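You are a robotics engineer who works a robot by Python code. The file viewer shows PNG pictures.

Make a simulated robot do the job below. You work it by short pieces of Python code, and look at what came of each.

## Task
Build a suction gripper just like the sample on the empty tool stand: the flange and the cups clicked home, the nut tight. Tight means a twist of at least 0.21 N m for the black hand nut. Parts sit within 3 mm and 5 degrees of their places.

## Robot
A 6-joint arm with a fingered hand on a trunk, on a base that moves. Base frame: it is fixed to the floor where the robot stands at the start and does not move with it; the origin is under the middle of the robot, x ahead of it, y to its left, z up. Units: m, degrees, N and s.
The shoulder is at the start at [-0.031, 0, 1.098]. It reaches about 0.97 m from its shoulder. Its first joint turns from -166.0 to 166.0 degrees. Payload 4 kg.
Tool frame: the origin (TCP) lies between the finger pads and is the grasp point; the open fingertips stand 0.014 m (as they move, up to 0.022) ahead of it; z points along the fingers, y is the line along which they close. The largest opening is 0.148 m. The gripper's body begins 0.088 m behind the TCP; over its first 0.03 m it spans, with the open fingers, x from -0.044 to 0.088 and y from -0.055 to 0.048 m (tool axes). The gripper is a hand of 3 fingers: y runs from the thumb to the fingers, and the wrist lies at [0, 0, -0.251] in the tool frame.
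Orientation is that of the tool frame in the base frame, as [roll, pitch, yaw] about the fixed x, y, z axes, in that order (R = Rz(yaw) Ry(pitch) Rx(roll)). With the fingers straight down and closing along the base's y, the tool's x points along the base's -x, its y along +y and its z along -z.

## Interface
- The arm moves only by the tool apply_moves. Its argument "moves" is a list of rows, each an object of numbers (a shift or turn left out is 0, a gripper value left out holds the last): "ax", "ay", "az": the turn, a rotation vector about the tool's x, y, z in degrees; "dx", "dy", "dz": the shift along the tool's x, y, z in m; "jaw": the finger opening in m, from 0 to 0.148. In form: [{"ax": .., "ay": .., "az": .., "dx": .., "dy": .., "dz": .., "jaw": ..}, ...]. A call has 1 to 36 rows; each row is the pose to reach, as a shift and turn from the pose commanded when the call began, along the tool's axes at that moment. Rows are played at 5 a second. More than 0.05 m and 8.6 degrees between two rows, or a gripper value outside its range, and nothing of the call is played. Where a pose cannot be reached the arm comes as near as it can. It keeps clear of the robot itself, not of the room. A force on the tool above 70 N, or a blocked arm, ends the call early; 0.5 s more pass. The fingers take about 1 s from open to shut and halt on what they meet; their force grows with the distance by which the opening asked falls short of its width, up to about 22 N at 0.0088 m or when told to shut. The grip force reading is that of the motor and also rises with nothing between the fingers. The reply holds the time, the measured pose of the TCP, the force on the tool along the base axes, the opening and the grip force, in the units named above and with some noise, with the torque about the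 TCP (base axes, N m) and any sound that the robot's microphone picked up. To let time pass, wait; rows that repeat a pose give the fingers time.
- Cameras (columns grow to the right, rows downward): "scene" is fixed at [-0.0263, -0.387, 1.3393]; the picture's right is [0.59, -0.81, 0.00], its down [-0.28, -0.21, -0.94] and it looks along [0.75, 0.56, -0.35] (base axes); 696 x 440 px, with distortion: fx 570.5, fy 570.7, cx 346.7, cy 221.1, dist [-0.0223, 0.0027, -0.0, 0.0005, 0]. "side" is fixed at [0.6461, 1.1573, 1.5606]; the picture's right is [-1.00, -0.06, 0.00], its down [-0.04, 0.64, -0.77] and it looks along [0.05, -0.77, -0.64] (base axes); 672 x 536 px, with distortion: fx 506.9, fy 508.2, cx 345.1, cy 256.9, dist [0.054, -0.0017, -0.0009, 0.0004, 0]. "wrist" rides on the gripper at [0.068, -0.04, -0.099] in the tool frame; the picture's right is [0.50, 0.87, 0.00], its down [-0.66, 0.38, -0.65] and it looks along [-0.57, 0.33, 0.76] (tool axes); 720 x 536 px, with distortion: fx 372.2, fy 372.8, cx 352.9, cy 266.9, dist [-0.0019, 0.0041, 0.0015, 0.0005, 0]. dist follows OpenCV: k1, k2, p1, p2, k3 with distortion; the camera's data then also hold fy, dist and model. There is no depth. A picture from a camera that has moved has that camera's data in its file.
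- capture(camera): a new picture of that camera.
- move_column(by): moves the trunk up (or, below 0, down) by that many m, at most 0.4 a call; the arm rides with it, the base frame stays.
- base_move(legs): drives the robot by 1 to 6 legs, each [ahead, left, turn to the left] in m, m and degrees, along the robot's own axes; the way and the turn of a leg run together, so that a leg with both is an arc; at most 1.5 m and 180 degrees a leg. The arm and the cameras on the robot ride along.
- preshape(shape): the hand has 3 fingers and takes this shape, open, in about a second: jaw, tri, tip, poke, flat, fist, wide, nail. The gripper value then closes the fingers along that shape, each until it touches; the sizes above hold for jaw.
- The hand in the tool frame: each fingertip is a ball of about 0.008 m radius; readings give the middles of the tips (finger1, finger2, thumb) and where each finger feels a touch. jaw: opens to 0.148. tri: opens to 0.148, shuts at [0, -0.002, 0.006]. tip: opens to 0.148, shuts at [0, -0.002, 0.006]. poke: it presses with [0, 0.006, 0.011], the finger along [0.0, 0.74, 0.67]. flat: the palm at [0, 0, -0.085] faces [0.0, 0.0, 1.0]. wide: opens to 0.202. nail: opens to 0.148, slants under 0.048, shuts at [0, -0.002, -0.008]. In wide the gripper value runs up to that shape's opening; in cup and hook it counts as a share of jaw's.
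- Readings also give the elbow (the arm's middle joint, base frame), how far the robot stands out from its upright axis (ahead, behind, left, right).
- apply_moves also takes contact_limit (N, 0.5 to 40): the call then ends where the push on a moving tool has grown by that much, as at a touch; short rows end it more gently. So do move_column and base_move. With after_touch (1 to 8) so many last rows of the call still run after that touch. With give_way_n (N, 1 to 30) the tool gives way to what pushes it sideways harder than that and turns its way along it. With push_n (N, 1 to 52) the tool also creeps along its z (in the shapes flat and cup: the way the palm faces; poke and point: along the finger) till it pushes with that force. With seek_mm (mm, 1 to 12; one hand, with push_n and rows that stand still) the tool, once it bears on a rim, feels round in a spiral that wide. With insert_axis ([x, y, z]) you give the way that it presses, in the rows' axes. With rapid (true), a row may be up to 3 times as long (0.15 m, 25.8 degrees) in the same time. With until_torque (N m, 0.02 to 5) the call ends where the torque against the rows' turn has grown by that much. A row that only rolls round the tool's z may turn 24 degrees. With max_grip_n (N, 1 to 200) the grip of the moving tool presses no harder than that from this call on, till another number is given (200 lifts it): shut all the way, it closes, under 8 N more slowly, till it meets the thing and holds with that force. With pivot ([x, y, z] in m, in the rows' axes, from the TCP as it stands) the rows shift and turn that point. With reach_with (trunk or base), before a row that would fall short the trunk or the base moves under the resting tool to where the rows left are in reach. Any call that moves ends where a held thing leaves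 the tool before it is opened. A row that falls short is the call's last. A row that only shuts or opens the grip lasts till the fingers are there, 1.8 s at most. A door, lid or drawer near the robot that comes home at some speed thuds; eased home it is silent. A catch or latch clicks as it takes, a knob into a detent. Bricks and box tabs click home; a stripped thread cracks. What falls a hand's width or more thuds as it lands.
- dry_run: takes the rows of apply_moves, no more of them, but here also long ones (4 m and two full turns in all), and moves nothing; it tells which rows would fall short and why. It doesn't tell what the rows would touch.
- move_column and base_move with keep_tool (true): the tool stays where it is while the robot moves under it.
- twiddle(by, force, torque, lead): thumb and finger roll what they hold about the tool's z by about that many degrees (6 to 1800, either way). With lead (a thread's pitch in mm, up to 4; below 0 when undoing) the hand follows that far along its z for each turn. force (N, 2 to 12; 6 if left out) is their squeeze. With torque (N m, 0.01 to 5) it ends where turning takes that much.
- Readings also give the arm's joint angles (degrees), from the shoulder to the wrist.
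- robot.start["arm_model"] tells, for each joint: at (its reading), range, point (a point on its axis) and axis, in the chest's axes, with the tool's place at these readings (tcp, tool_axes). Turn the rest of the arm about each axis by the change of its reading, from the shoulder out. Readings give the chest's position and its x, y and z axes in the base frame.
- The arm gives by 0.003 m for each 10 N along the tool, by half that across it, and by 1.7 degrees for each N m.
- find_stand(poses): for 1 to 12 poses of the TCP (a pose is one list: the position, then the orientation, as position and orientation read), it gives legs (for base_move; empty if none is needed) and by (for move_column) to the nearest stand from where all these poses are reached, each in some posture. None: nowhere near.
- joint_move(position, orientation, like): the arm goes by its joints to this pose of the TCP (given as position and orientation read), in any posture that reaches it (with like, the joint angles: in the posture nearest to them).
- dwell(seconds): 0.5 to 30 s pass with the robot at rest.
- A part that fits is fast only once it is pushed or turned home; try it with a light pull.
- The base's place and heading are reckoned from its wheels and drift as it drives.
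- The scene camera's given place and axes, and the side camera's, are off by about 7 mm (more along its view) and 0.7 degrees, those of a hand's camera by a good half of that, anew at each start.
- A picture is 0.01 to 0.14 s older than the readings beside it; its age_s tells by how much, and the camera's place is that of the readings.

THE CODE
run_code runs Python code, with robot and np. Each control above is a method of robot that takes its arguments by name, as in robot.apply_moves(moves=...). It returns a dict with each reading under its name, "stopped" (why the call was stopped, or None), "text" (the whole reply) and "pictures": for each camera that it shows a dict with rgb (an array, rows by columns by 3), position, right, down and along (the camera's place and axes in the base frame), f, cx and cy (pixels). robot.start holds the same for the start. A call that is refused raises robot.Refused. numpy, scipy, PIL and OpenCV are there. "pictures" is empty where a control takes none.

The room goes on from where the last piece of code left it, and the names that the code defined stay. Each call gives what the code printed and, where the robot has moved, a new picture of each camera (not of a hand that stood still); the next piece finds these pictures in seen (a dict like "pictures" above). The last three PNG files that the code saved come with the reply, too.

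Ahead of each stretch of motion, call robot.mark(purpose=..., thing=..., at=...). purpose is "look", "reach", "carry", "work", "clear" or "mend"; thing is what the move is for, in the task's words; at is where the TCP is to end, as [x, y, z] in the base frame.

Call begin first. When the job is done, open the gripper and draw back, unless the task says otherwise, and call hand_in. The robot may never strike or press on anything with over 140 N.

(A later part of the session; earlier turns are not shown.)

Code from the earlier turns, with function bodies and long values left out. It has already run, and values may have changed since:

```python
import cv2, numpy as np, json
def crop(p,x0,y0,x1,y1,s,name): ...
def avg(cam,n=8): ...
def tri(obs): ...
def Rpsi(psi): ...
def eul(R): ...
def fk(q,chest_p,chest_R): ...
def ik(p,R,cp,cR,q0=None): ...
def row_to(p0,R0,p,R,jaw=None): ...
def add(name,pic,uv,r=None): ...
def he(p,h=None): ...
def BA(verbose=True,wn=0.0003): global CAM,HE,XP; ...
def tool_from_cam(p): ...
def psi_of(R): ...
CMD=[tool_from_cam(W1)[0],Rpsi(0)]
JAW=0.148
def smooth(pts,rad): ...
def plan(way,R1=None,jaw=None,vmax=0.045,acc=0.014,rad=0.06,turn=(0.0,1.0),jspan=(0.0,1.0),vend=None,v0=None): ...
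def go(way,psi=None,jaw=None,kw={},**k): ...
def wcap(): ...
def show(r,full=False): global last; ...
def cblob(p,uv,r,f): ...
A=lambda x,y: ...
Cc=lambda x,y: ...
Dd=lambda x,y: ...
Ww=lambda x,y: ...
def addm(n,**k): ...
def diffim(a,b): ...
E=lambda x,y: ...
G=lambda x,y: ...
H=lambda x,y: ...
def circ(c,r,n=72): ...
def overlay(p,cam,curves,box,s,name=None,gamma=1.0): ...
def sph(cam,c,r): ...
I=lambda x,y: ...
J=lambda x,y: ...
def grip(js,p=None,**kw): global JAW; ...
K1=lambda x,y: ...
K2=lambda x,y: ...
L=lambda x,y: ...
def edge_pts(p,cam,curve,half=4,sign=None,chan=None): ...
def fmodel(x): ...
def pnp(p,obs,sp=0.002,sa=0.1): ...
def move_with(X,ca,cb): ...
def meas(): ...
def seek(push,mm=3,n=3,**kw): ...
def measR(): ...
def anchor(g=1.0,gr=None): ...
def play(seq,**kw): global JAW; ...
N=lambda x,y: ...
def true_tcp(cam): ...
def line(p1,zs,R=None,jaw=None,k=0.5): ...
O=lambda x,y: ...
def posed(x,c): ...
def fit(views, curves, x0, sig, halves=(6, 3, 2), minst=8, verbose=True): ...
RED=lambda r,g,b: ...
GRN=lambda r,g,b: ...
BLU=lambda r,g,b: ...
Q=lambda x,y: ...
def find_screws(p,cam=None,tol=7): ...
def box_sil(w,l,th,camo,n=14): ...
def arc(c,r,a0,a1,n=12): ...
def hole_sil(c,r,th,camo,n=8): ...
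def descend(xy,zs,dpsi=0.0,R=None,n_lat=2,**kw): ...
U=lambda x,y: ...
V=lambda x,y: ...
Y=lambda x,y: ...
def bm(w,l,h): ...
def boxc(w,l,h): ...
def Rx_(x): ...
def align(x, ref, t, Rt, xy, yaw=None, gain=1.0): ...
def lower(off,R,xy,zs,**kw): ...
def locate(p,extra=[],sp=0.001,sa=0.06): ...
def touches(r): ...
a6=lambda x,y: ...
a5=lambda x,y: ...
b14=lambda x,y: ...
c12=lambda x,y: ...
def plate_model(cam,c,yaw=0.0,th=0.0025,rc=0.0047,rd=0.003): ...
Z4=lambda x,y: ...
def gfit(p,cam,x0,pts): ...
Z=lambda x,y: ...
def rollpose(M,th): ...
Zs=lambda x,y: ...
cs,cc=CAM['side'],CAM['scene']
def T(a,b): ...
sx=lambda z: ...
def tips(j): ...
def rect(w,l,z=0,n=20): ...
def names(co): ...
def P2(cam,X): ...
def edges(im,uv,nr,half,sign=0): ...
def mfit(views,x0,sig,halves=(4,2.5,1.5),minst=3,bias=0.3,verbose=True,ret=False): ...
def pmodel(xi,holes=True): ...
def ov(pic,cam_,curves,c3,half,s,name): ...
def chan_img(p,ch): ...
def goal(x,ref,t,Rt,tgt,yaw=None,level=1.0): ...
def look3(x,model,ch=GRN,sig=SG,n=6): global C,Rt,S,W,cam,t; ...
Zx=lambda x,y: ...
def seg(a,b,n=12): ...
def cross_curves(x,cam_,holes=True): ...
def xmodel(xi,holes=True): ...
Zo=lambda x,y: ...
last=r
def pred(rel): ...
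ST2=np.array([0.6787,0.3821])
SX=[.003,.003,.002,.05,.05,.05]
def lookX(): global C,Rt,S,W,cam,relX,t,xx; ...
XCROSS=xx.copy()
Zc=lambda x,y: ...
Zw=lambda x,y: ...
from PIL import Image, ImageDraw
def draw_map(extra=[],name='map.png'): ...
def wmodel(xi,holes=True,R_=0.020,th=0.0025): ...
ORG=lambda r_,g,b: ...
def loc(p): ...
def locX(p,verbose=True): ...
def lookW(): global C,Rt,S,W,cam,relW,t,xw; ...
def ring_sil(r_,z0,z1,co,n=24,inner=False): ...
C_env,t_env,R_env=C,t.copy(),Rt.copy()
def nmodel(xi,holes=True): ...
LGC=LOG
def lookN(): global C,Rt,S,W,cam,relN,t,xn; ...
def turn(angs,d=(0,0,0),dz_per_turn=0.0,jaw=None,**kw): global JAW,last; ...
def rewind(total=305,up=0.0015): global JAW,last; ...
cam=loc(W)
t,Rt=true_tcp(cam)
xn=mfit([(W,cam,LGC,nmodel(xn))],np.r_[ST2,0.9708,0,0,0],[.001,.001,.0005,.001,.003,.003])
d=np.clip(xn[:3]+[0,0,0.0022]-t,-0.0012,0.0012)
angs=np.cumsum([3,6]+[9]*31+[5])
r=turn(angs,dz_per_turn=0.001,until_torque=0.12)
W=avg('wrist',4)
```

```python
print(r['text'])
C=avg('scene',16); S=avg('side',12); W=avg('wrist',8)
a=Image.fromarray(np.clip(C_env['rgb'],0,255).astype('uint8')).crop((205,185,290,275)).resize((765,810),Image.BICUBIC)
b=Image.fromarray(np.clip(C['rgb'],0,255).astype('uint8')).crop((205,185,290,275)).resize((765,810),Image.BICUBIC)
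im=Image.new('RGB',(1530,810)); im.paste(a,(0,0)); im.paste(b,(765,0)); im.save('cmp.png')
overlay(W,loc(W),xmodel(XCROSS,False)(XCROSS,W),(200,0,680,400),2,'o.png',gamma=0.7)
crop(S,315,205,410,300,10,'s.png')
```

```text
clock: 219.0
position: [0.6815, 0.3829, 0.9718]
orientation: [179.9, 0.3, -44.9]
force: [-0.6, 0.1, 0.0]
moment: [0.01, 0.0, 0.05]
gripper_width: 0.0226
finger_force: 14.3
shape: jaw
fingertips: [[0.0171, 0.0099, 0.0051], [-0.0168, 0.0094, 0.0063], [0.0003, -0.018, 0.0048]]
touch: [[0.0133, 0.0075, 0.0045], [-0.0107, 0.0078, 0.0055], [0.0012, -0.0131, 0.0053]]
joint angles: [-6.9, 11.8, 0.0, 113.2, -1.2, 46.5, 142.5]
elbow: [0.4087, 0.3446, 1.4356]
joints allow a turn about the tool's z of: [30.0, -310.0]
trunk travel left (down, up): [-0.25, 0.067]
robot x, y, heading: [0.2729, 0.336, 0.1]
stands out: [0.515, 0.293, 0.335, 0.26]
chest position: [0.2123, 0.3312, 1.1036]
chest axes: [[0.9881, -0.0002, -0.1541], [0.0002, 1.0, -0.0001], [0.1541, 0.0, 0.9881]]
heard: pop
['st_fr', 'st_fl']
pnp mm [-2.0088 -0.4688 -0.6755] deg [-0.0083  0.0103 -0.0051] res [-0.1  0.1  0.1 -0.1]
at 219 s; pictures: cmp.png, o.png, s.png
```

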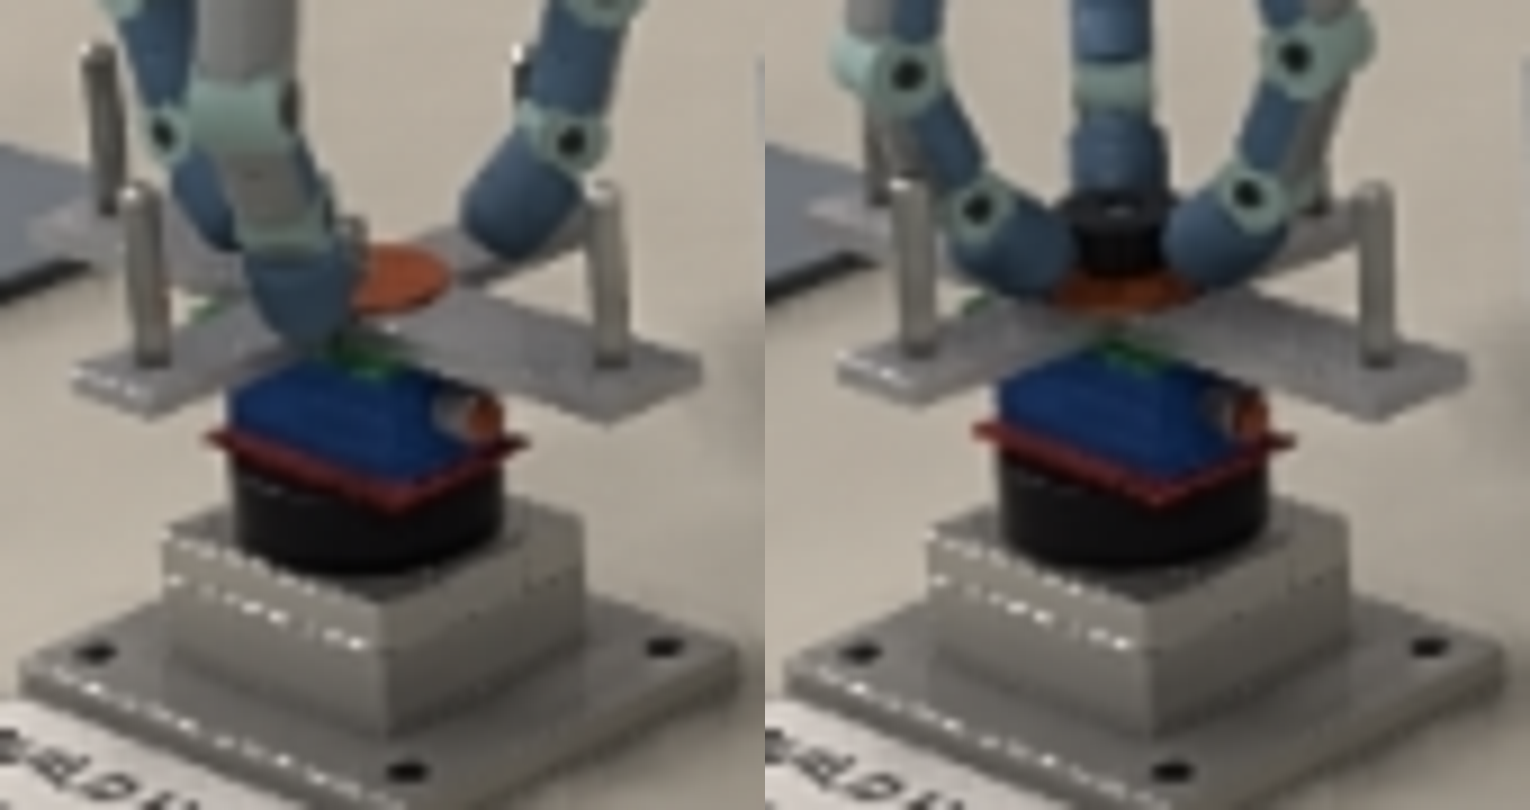

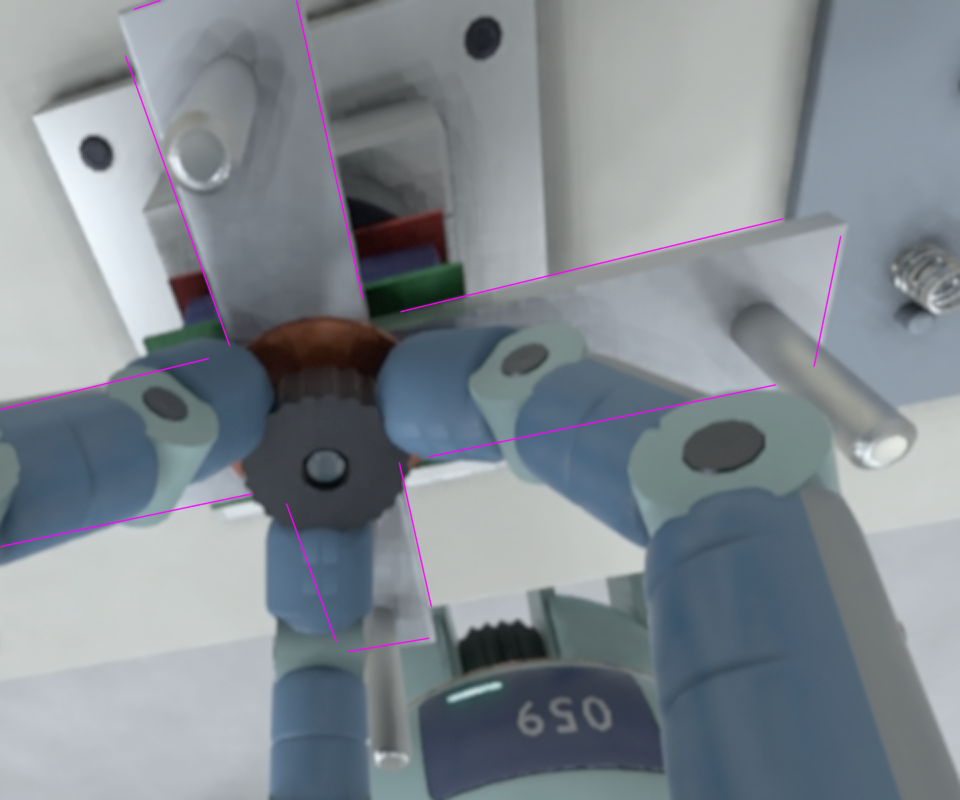

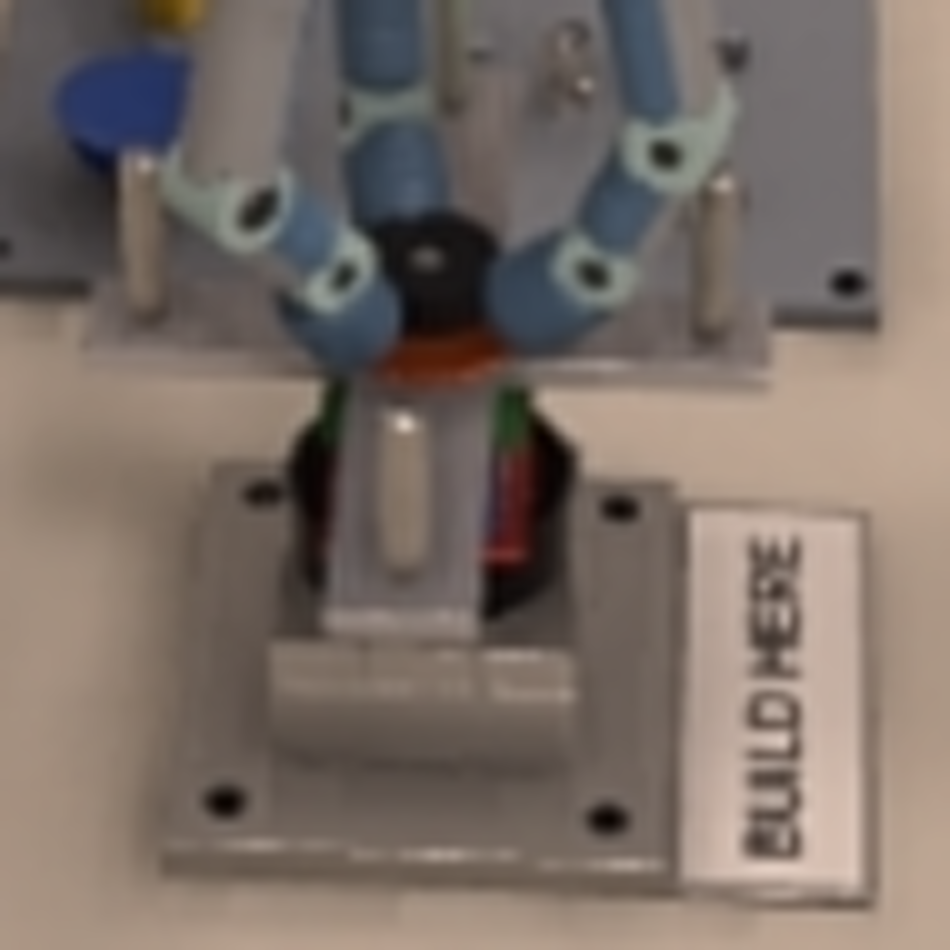

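```python
cam=loc(W); t,Rt=true_tcp(cam); print(t)
CMD[0]=t.copy(); CMD[1]=Rt.copy()
robot.mark(purpose='mend',thing='flange',at=[ST2[0],ST2[1],0.969])
r=turn([0]*7,d=np.r_[np.clip(ST2-t[:2],-0.001,0.001),0],push_n=22)
print(r['text'][-250:])
C=avg('scene',16)
def cmp_pics(A,B,box=(205,185,290,275),s=9,name='cmp.png'):
    w_,h_=(box[2]-box[0])*s,(box[3]-box[1])*s
    im=Image.new('RGB',(2*w_,h_))
    for i,P_ in enumerate((A,B)): im.paste(Image.fromarray(np.clip(P_['rgb'],0,255).astype('uint8')).crop(box).resize((w_,h_),Image.BICUBIC),(i*w_,0))
    im.save(name)
cmp_pics(C_env,C)
```

```text
['st_fr', 'st_fl']
pnp mm [-2.0088 -0.4688 -0.6755] deg [-0.0083  0.0103 -0.0051] res [-0.1  0.1  0.1 -0.1]
[0.6796 0.3818 0.9725]
clock=220.5 position=[0.6802, 0.3841, 0.968] orientation=[-179.7, 0.1, -44.7] force=[-1.6, -0.2, 19.0] moment=[0.06, -0.04, 0.02] gripper_width=0.0248 finger_force=20.1 fingertips=[[0.0141, 0.0096, 0.0035], [-0.0152, 0.0079, 0.0041], [-0.0009, -0.0165, 0.0043]] 
   > mean force: [-2.08, -0.27, 20.17]
   > touch: [[0.0118, 0.0081, 0.0059], [-0.0122, 0.007, 0.0066], [0.0009, -0.0158, 0.0086]]
   > heard: snap
   cam-tcp [0.6798 0.3834 0.9686] psi 135.2 zaxis [ 0.0005  0.0055 -1.    ] cmd [0.6798 0.3834 0.9686] 135.2
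   j7 142.3
(down, up): [-0.25, 0.067]
robot x, y, heading: [0.2729, 0.336, 0.1]
stands out: [0.513, 0.293, 0.334, 0.26]
chest position: [0.2106, 0.3316, 1.1029]
chest axes: [[0.9882, -0.0002, -0.153], [0.0003, 1.0, 0.0002], [0.153, -0.0002, 0.9882]]
heard: snap
at 221 s; pictures: scene, wrist, side, cmp.png
```

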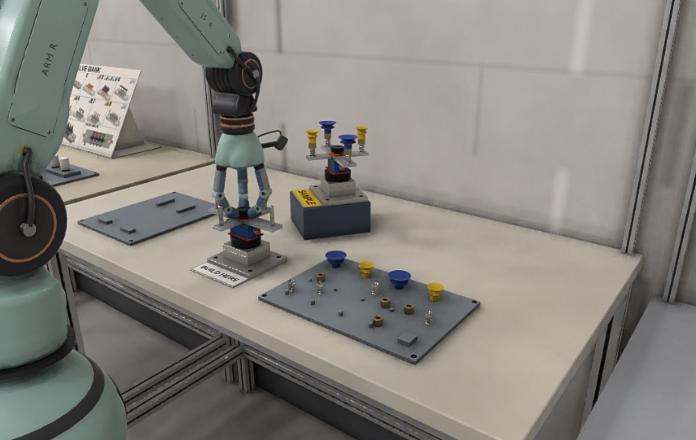

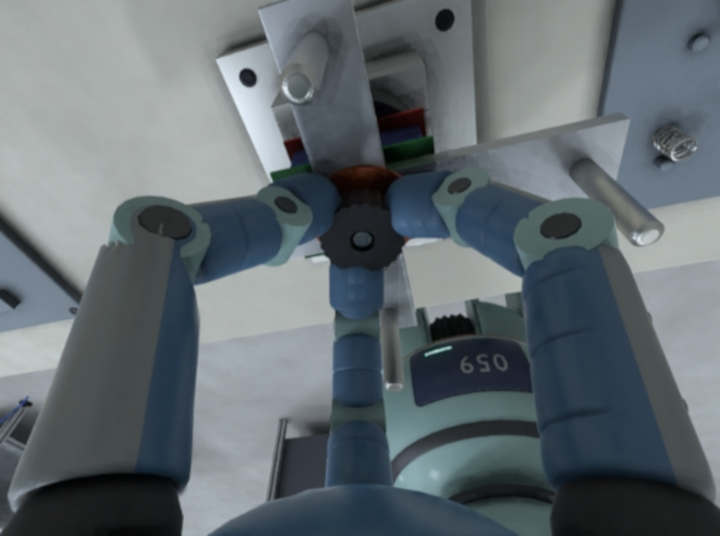

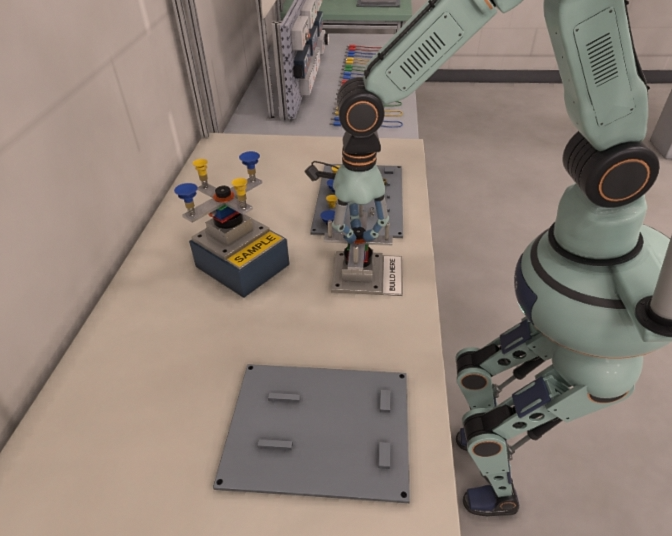

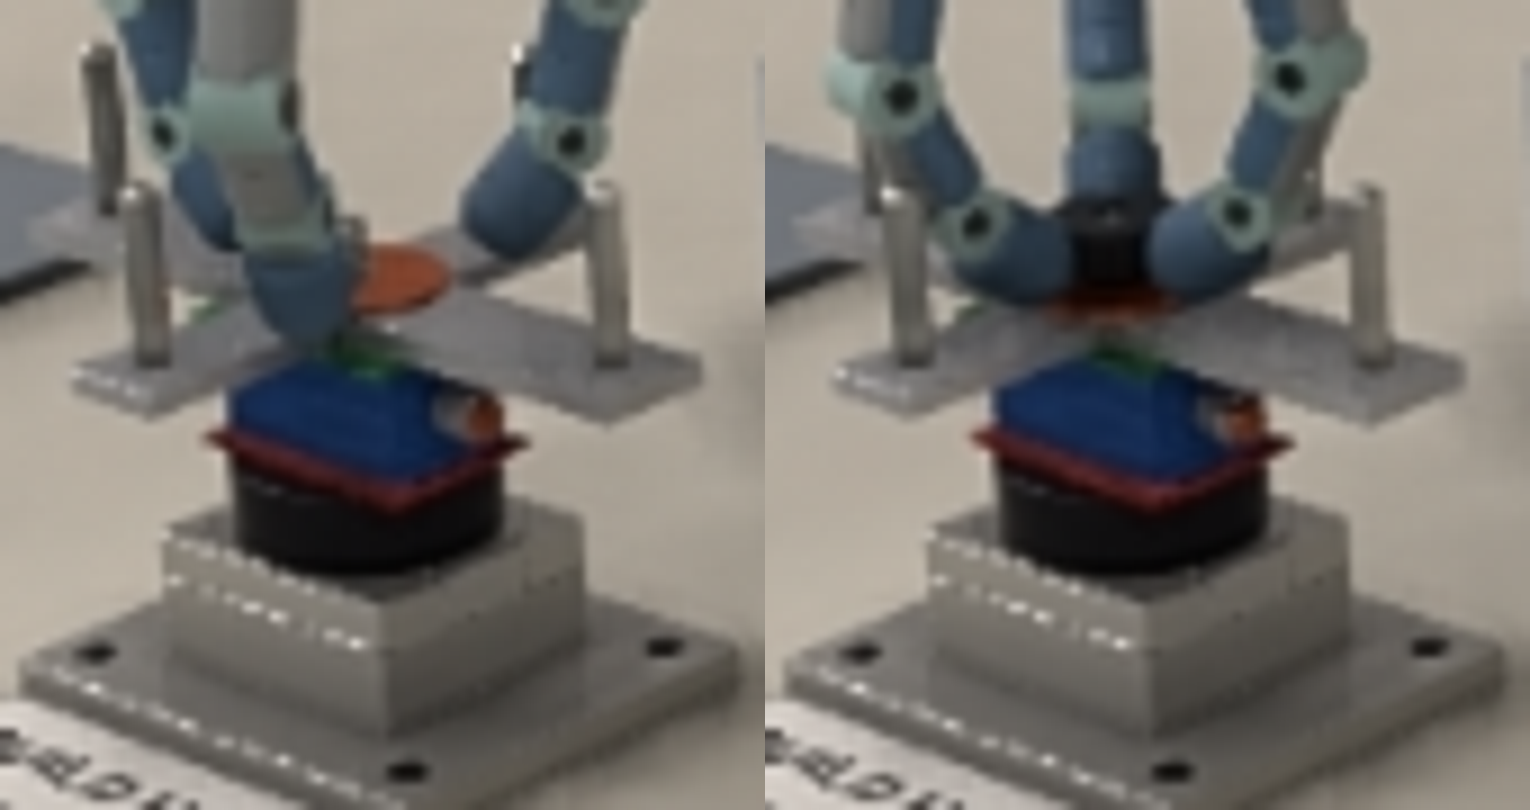

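```python
robot.mark(purpose='work',thing='black hand nut',at=[ST2[0],ST2[1],0.972])
r=turn([0]*4,push_n=2)
W=avg('wrist',4); cam=loc(W); t,Rt=true_tcp(cam); print(t,psi_of(Rt))
```

```text
clock=221.6 position=[0.6801, 0.384, 0.9683] orientation=[-180.0, 0.3, -44.8] force=[-0.6, -0.5, 2.0] moment=[0.03, -0.09, 0.02] gripper_width=0.0247 finger_force=19.9 fingertips=[[0.0142, 0.0097, 0.0041], [-0.0146, 0.0072, 0.0041], [-0.0009, -0.0165, 0.0043]] 
   > mean force: [-0.61, -0.17, 6.2]
   > touch: [[0.0119, 0.0086, 0.0046], [-0.0115, 0.0068, 0.0047], [0.001, -0.0147, 0.0098]]
   cam-tcp [0.6805 0.3828 0.968 ] psi 135.12 zaxis [-0.0014  0.0037 -1.    ] cmd [0.6805 0.3828 0.968 ] 135.12
   j7 142.4
['st_fr', 'st_fl']
pnp mm [-1.7126 -0.6724  0.6089] deg [-0.0044  0.0122  0.0138] res [ 0.1 -0.1  0.   0.2]
[0.6788 0.3821 0.9686] 135.13203670691308
at 222 s; pictures: scene, wrist, side
```

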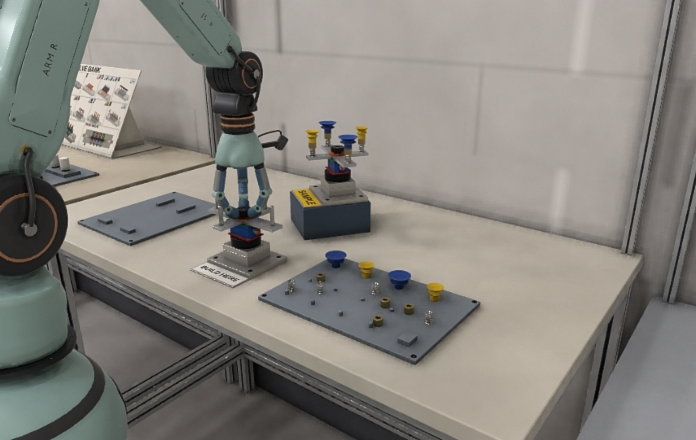

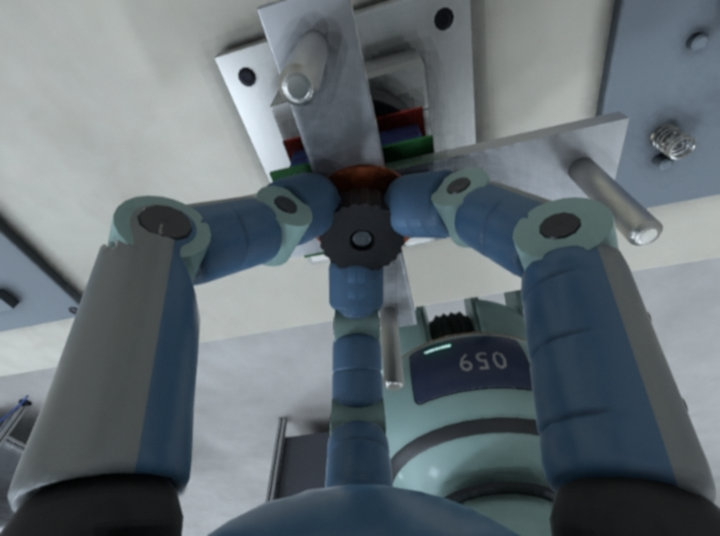

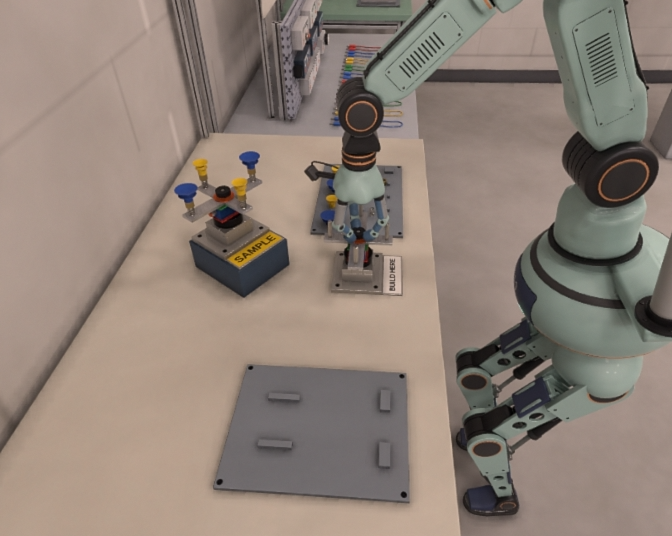

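```python
CMD[0]=t.copy(); CMD[1]=Rt.copy()
robot.mark(purpose='work',thing='black hand nut',at=[ST2[0],ST2[1],0.9735])
r=robot.apply_moves(moves=[dict(jaw=0.030),dict(jaw=0.030,dz=-0.003),dict(jaw=0.030,dz=-0.0052)],max_grip_n=200); last=r; JAW=0.030; show(r)
if all(x_ is None or x_=='-' for x_ in (r.get('touch') or [None])):
    a=-np.cumsum([8,16]+[23]*9+[15,9]); 
    r=turn(a,jaw=0.030)
W=avg('wrist',4); cam=loc(W); t,Rt=true_tcp(cam); print(t,psi_of(Rt))
xn=mfit([(W,cam,LGC,nmodel(xn))],np.r_[ST2,0.970,0,0,0],[.001,.001,.0005,.001,.003,.003]); print((t-xn[:3])*1000)
print(r.get('touch'))
```

```text
clock=223.9 position=[0.6795, 0.3831, 0.9715] orientation=[179.9, 0.3, -44.8] force=[0.4, -1.0, 0.6] moment=[-0.01, -0.01, 0.01] gripper_width=0.0287 finger_force=0.1 fingertips=[[0.0172, 0.0102, 0.004], [-0.0166, 0.0089, 0.0041], [0.0009, -0.0189, 0.0043]] 
   > touch: [[0.0124, 0.0075, 0.0043], [-0.0121, 0.0067, 0.0025], [-0.0009, -0.0137, 0.0048]]
   cam-tcp [0.6803 0.3832 0.971 ] psi 135.18 zaxis [-0.0044  0.0008 -1.    ] cmd [0.6788 0.3821 0.9686] 135.13
['st_fr', 'st_fl']
pnp mm [-1.3155 -1.177   0.6097] deg [-0.008   0.0115  0.01  ] res [ 0.1 -0.1 -0.   0.1]
[0.679  0.382  0.9716] 135.19210961289528
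mfit [0.6785 0.3824 0.9701] [-0.   -0.01 -0.02] [] n [38] bias [0.03] med 0.23
[ 0.4213 -0.4029  1.5219]
[[0.0124, 0.0075, 0.0043], [-0.0121, 0.0067, 0.0025], [-0.0009, -0.0137, 0.0048]]
at 224 s; pictures: scene, wrist, side
```

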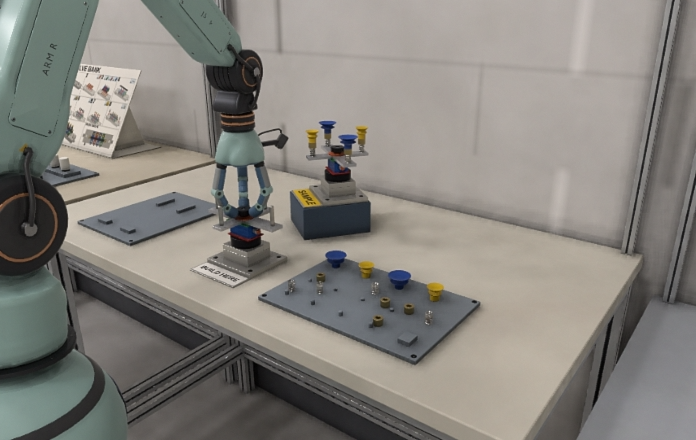

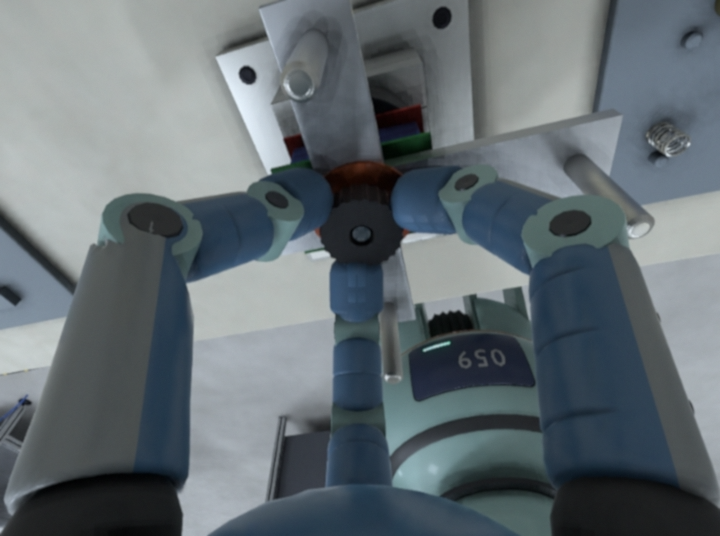

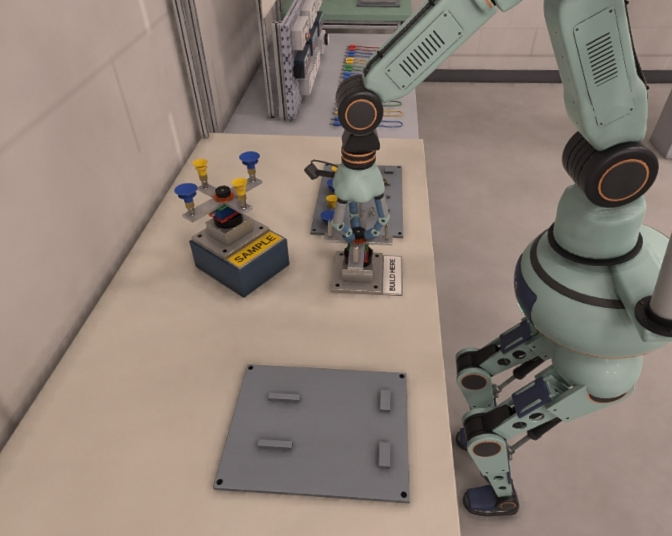

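```python
CMD[0]=t.copy(); CMD[1]=Rt.copy()
r=robot.apply_moves(moves=[dict(jaw=0.034,dz=-0.0015),dict(jaw=0.034,dz=-0.002)]); last=r; JAW=0.034; show(r); print(r.get('touch'))
```

```text
clock=224.7 position=[0.6799, 0.3842, 0.9745] orientation=[179.9, 0.3, -44.8] force=[1.2, 0.5, -0.7] moment=[0.0, 0.0, -0.02] gripper_width=0.0329 finger_force=0.0 fingertips=[[0.0177, 0.0124, 0.0038], [-0.0176, 0.0098, 0.004], [0.0001, -0.0207, 0.0051]] 
   cam-tcp [0.6802 0.382  0.9735] psi 135.22 zaxis [-0.0027  0.0004 -1.    ] cmd [0.679  0.382  0.9716] 135.19
None
at 225 s; pictures: scene, wrist, side
```

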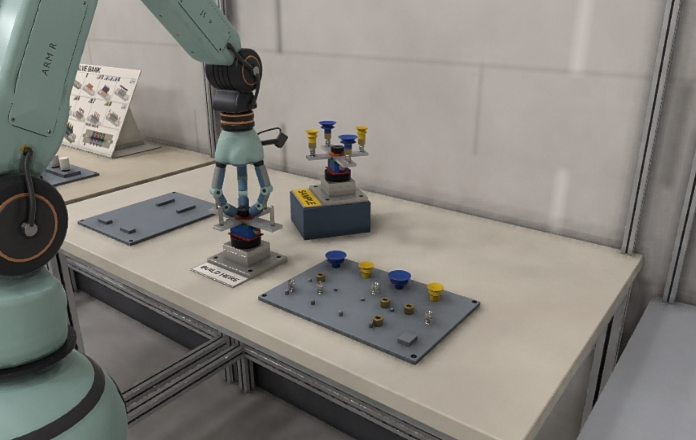

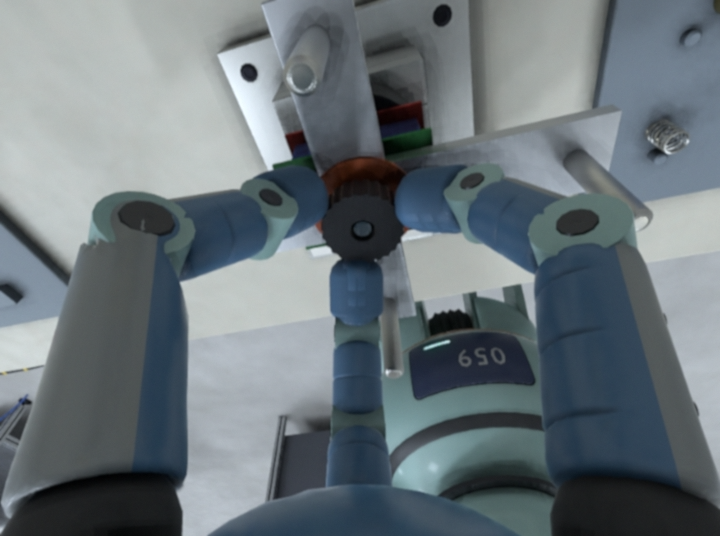

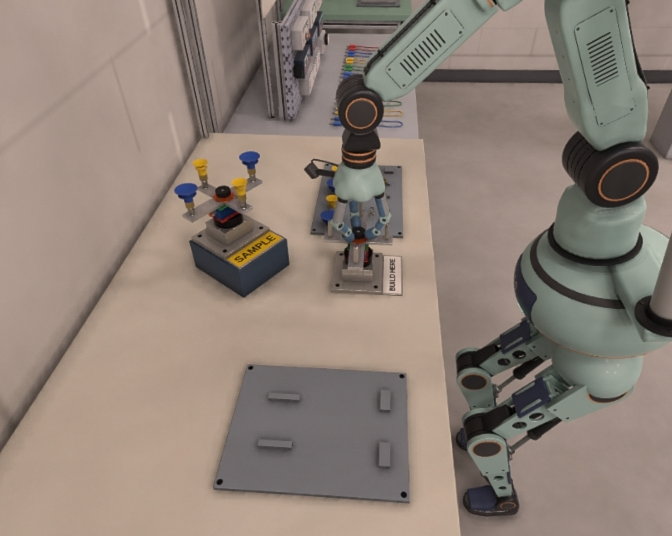

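```python
robot.mark(purpose='work',thing='black hand nut',at=[ST2[0],ST2[1],0.972])
a=-np.cumsum([8,16]+[23]*9+[15,9])
r=turn(a,jaw=0.0375)
W=avg('wrist',4); cam=loc(W); t,Rt=true_tcp(cam); print(t,psi_of(Rt))
xn=mfit([(W,cam,LGC,nmodel(xn))],np.r_[ST2,0.970,0,0,0],[.001,.001,.0005,.001,.003,.003]); print((t-xn[:3])*1000)
crop(W,290,150,430,280,7,'o.png')
```

```text
clock=227.7 position=[0.6794, 0.3839, 0.9734] orientation=[179.9, -0.2, -149.8] force=[0.8, -0.7, 0.4] moment=[-0.06, 0.0, 0.03] gripper_width=0.0372 finger_force=0.1 fingertips=[[0.0221, 0.0132, 0.0064], [-0.024, 0.0133, 0.0057], [0.0, -0.0264, 0.0057]] 
   > touch: [[0.0459, 0.0257, -0.0155], -, -]
   cam-tcp [0.6798 0.3832 0.9736] psi 30.18 zaxis [-0.0047 -0.0028 -1.    ] cmd [0.6798 0.3832 0.9736] 30.18
   j7 -112.0
[0.6798 0.3832 0.9736] 30.178953956943264
mfit [0.6796 0.3811 0.97  ] [ 0.   -0.01  0.02] [] n [53] bias [-0.04] med 0.27
[0.2049 2.0278 3.676 ]
at 228 s; pictures: scene, wrist, side, o.png
```

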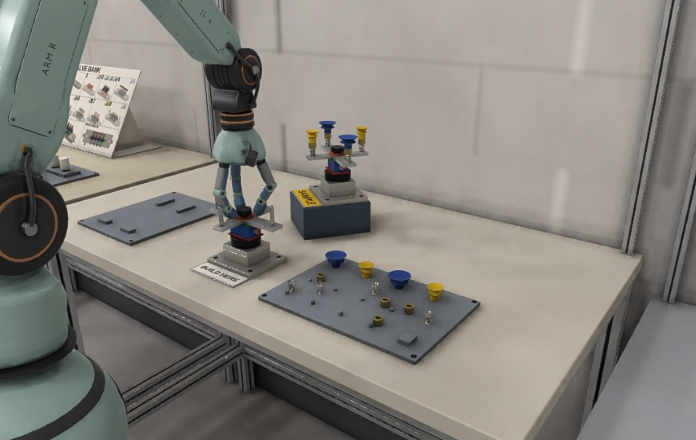

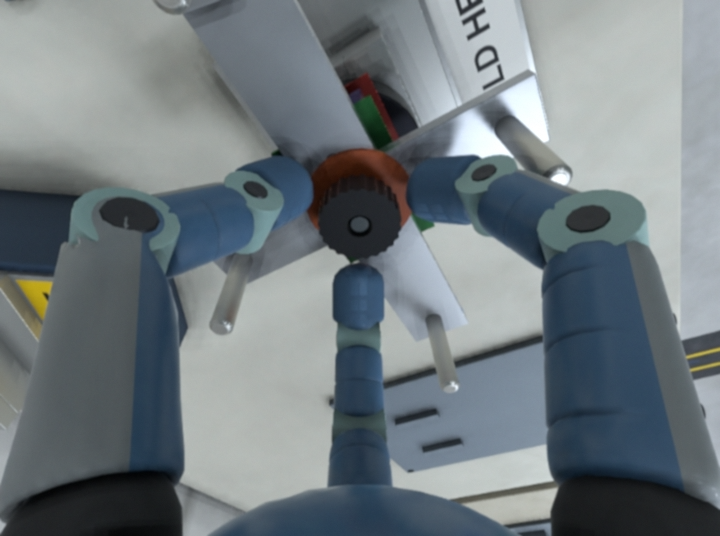

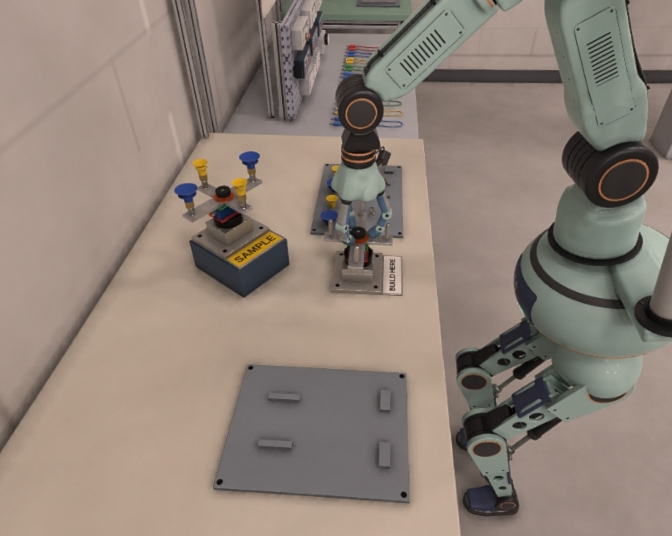

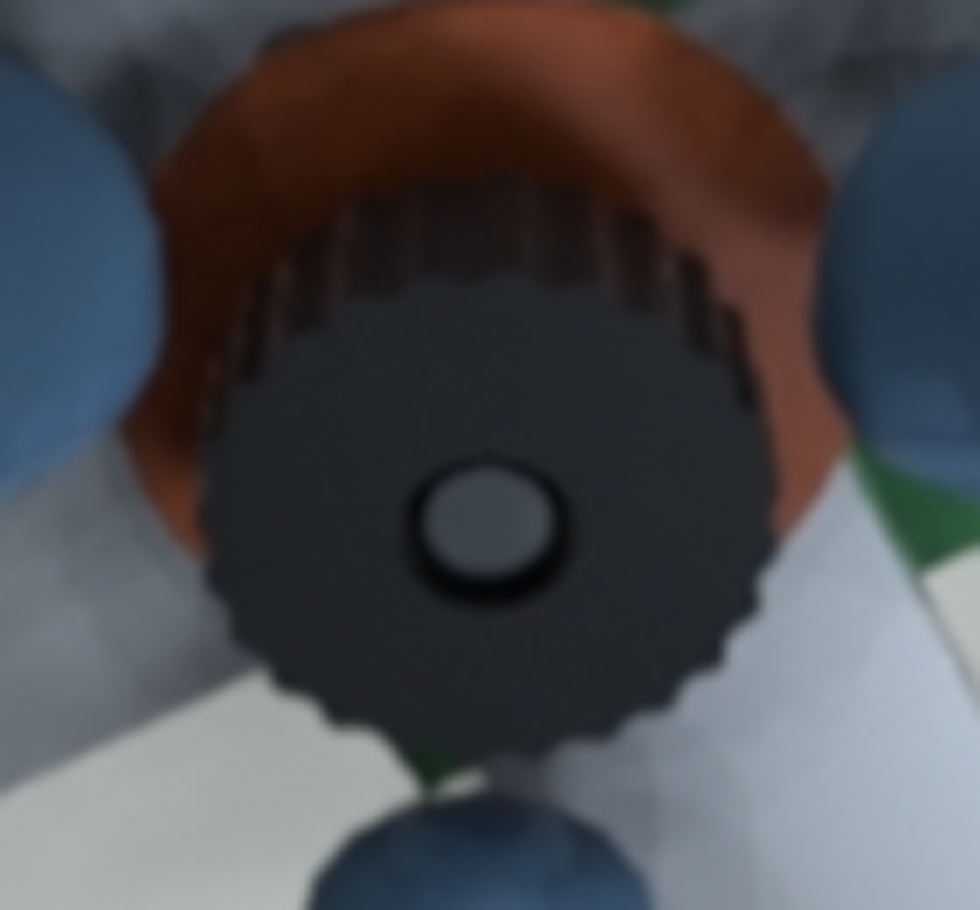

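```python
CMD[0]=t.copy(); CMD[1]=Rt.copy()
robot.mark(purpose='work',thing='black hand nut',at=[ST2[0],ST2[1],0.972])
r=grip([0.030,0.0],p=t+[-0.0002,-0.0016,-0.0009],max_grip_n=20)
angs=np.cumsum([0,0,3]+[6]*33)
r=turn(angs,push_n=4,until_torque=0.10)
print(r['stopped'])
```

```text
clock=228.5 position=[0.6785, 0.3814, 0.9713] orientation=[179.9, -0.1, -149.9] force=[0.7, 2.1, 0.8] moment=[0.0, 0.01, 0.02] gripper_width=0.0296 finger_force=20.0 fingertips=[[0.0169, 0.0086, 0.0037], [-0.0157, 0.01, 0.004], [0.0, -0.0176, 0.0043]] 
   > touch: [[0.0127, 0.0072, 0.0037], [-0.0124, 0.0063, 0.0043], [0.0011, -0.0131, 0.0044]]
   cam-tcp [0.6793 0.3819 0.9717] psi 30.0 zaxis [-0.0032 -0.0024 -1.    ] cmd [0.6796 0.3816 0.9727] 30.18
clock=236.1 position=[0.6793, 0.3831, 0.9717] orientation=[-179.9, 0.2, 9.5] force=[-1.5, 3.4, 3.2] moment=[0.03, 0.01, 0.07] gripper_width=0.0295 finger_force=20.0 fingertips=[[0.0159, 0.0098, 0.0044], [-0.0157, 0.0091, 0.0037], [0.0, -0.0176, 0.0043]] 
   > touch: [[0.0127, 0.0079, 0.0037], [-0.0119, 0.0065, 0.0041], [0.0018, -0.0129, 0.0039]]
   cam-tcp [0.6789 0.3824 0.9717] psi -170.52 zaxis [-0.0023  0.0012 -1.    ] cmd [0.6789 0.3824 0.9717] -170.52
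   j7 88.3
None
at 236 s; pictures: scene, wrist, side
```

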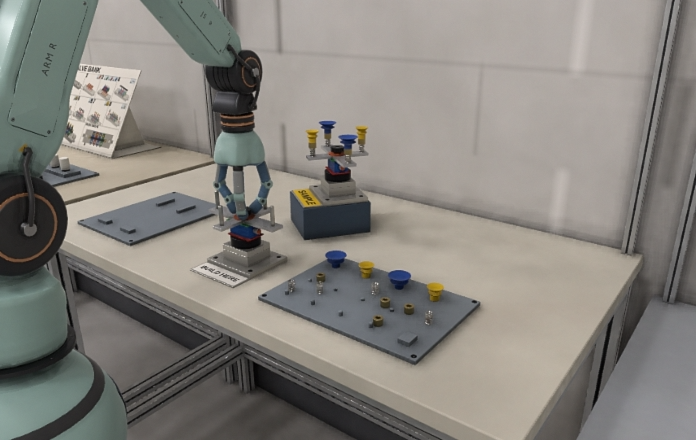

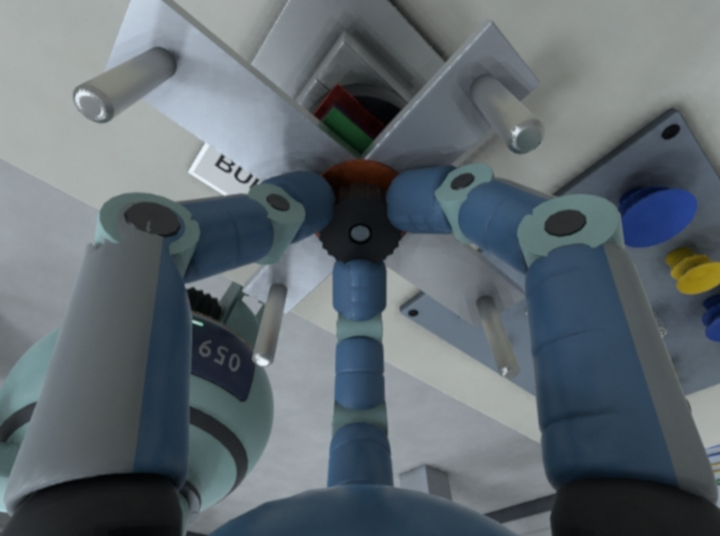

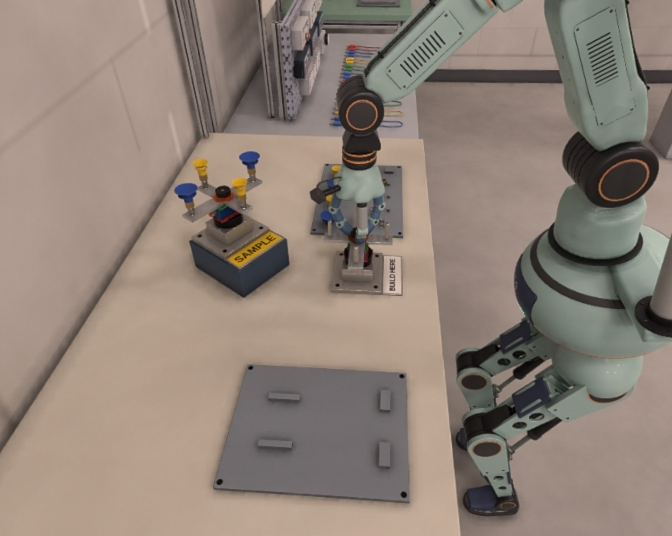

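```python
W=avg('wrist',4); Wa=W
angs=np.cumsum([2]+[4]*19)
r=turn(angs,push_n=4,until_torque=0.14)
print(r['stopped'])
W=avg('wrist',4); cmp_pics(Wa,W,(300,165,420,280),6)
```

```text
clock=240.5 position=[0.6798, 0.383, 0.9714] orientation=[-180.0, 0.0, -68.8] force=[0.0, 3.7, 1.8] moment=[0.06, -0.03, 0.05] gripper_width=0.0294 finger_force=19.7 fingertips=[[0.0159, 0.009, 0.0035], [-0.0158, 0.0106, 0.0035], [0.0, -0.0176, 0.0043]] 
   > touch: [[0.0117, 0.0081, 0.0033], [-0.0123, 0.007, 0.0037], [0.0012, -0.0131, 0.0039]]
   cam-tcp [0.6803 0.3818 0.9694] psi 111.09 zaxis [-0.      0.0029 -1.    ] cmd [0.6803 0.3818 0.9694] 111.09
   j7 166.4
None
at 240 s; pictures: scene, wrist, side, cmp.png
```

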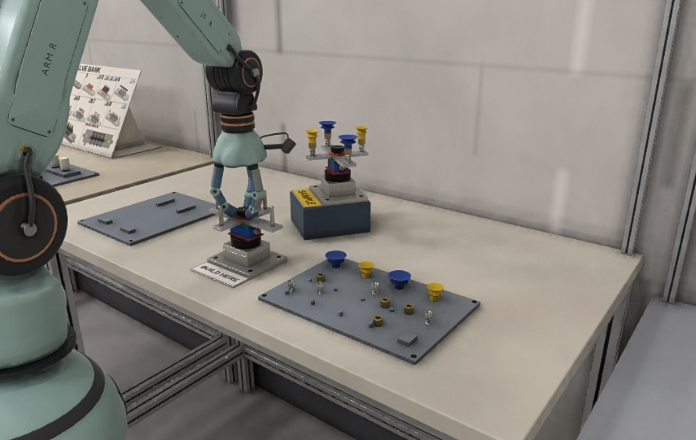

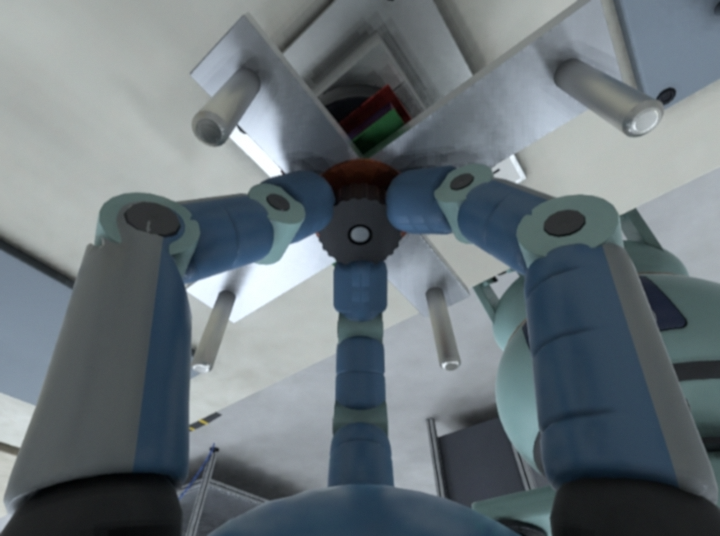

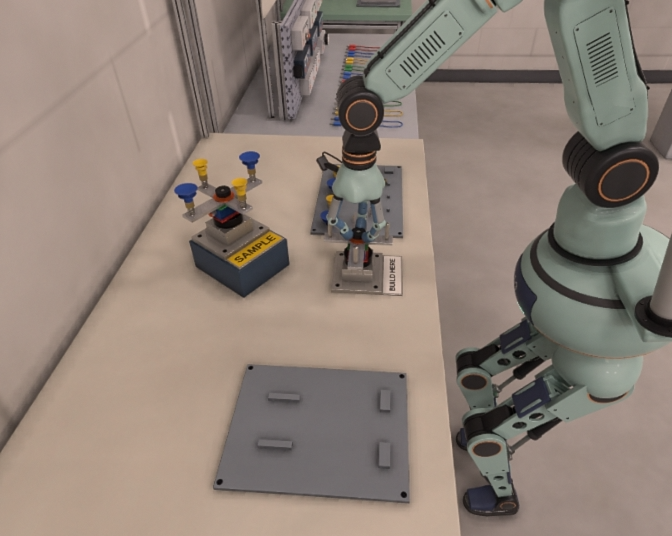

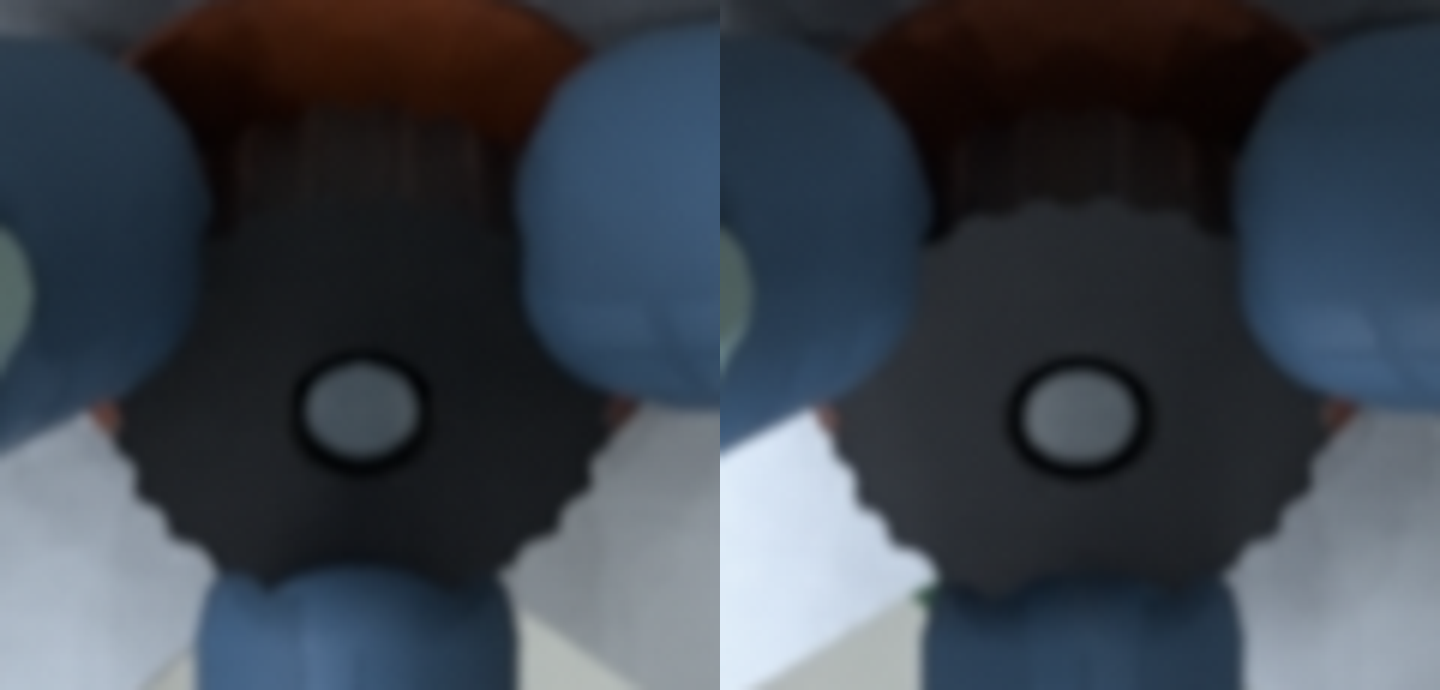

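```python
C=avg('scene',20); S=avg('side',12); W=avg('wrist',6); cam=loc(W)
x=mfit([(C,cc,None,xmodel(XCROSS,False)),(S,cs,None,xmodel(XCROSS,False))],XCROSS,SX,halves=(2,1.5))
x=mfit([(C_env,cc,None,xmodel(XCROSS,False))],XCROSS,[.0002,.0002,.002,.01,.01,.01],halves=(2,1.5))
x=mfit([(C,cc,None,xmodel(XCROSS,False))],XCROSS,[.0002,.0002,.002,.01,.01,.01],halves=(2,1.5))
u,v=P2(cc,[[*ST2,0.96]])[0]; u2,v2=P2(cc,[[0.9385,0.3606,1.030]])[0]
im=Image.new('RGB',(1500,750))
for i,(a_,b_) in enumerate(((u,v),(u2,v2))):
    q=Image.fromarray((255*(np.clip(C['rgb'],0,255)/255.)**0.6).astype('uint8')).crop((int(a_)-15,int(b_)-15,int(a_)+15,int(b_)+15)).resize((750,750),Image.BICUBIC); im.paste(q,(750*i,0))
im.save('cmp.png')
```

```text
['tR_nl']
pnp mm [-2.0202 -0.2683  1.1639] deg [-0.0075  0.0194 -0.0025] res [0.1 0.1]
mfit [0.679  0.3823 0.9535] [-1.24  0.18 -0.03] [] n [98, 89] bias [0.12 0.16] med 0.13
mfit [0.679  0.3823 0.9538] [-0.33  0.11 -0.11] [] n [98] bias [0.14] med 0.14
mfit [0.679  0.3824 0.9534] [-0.82  0.22  0.12] [] n [102] bias [0.12] med 0.12
at 240 s; pictures: cmp.png
```

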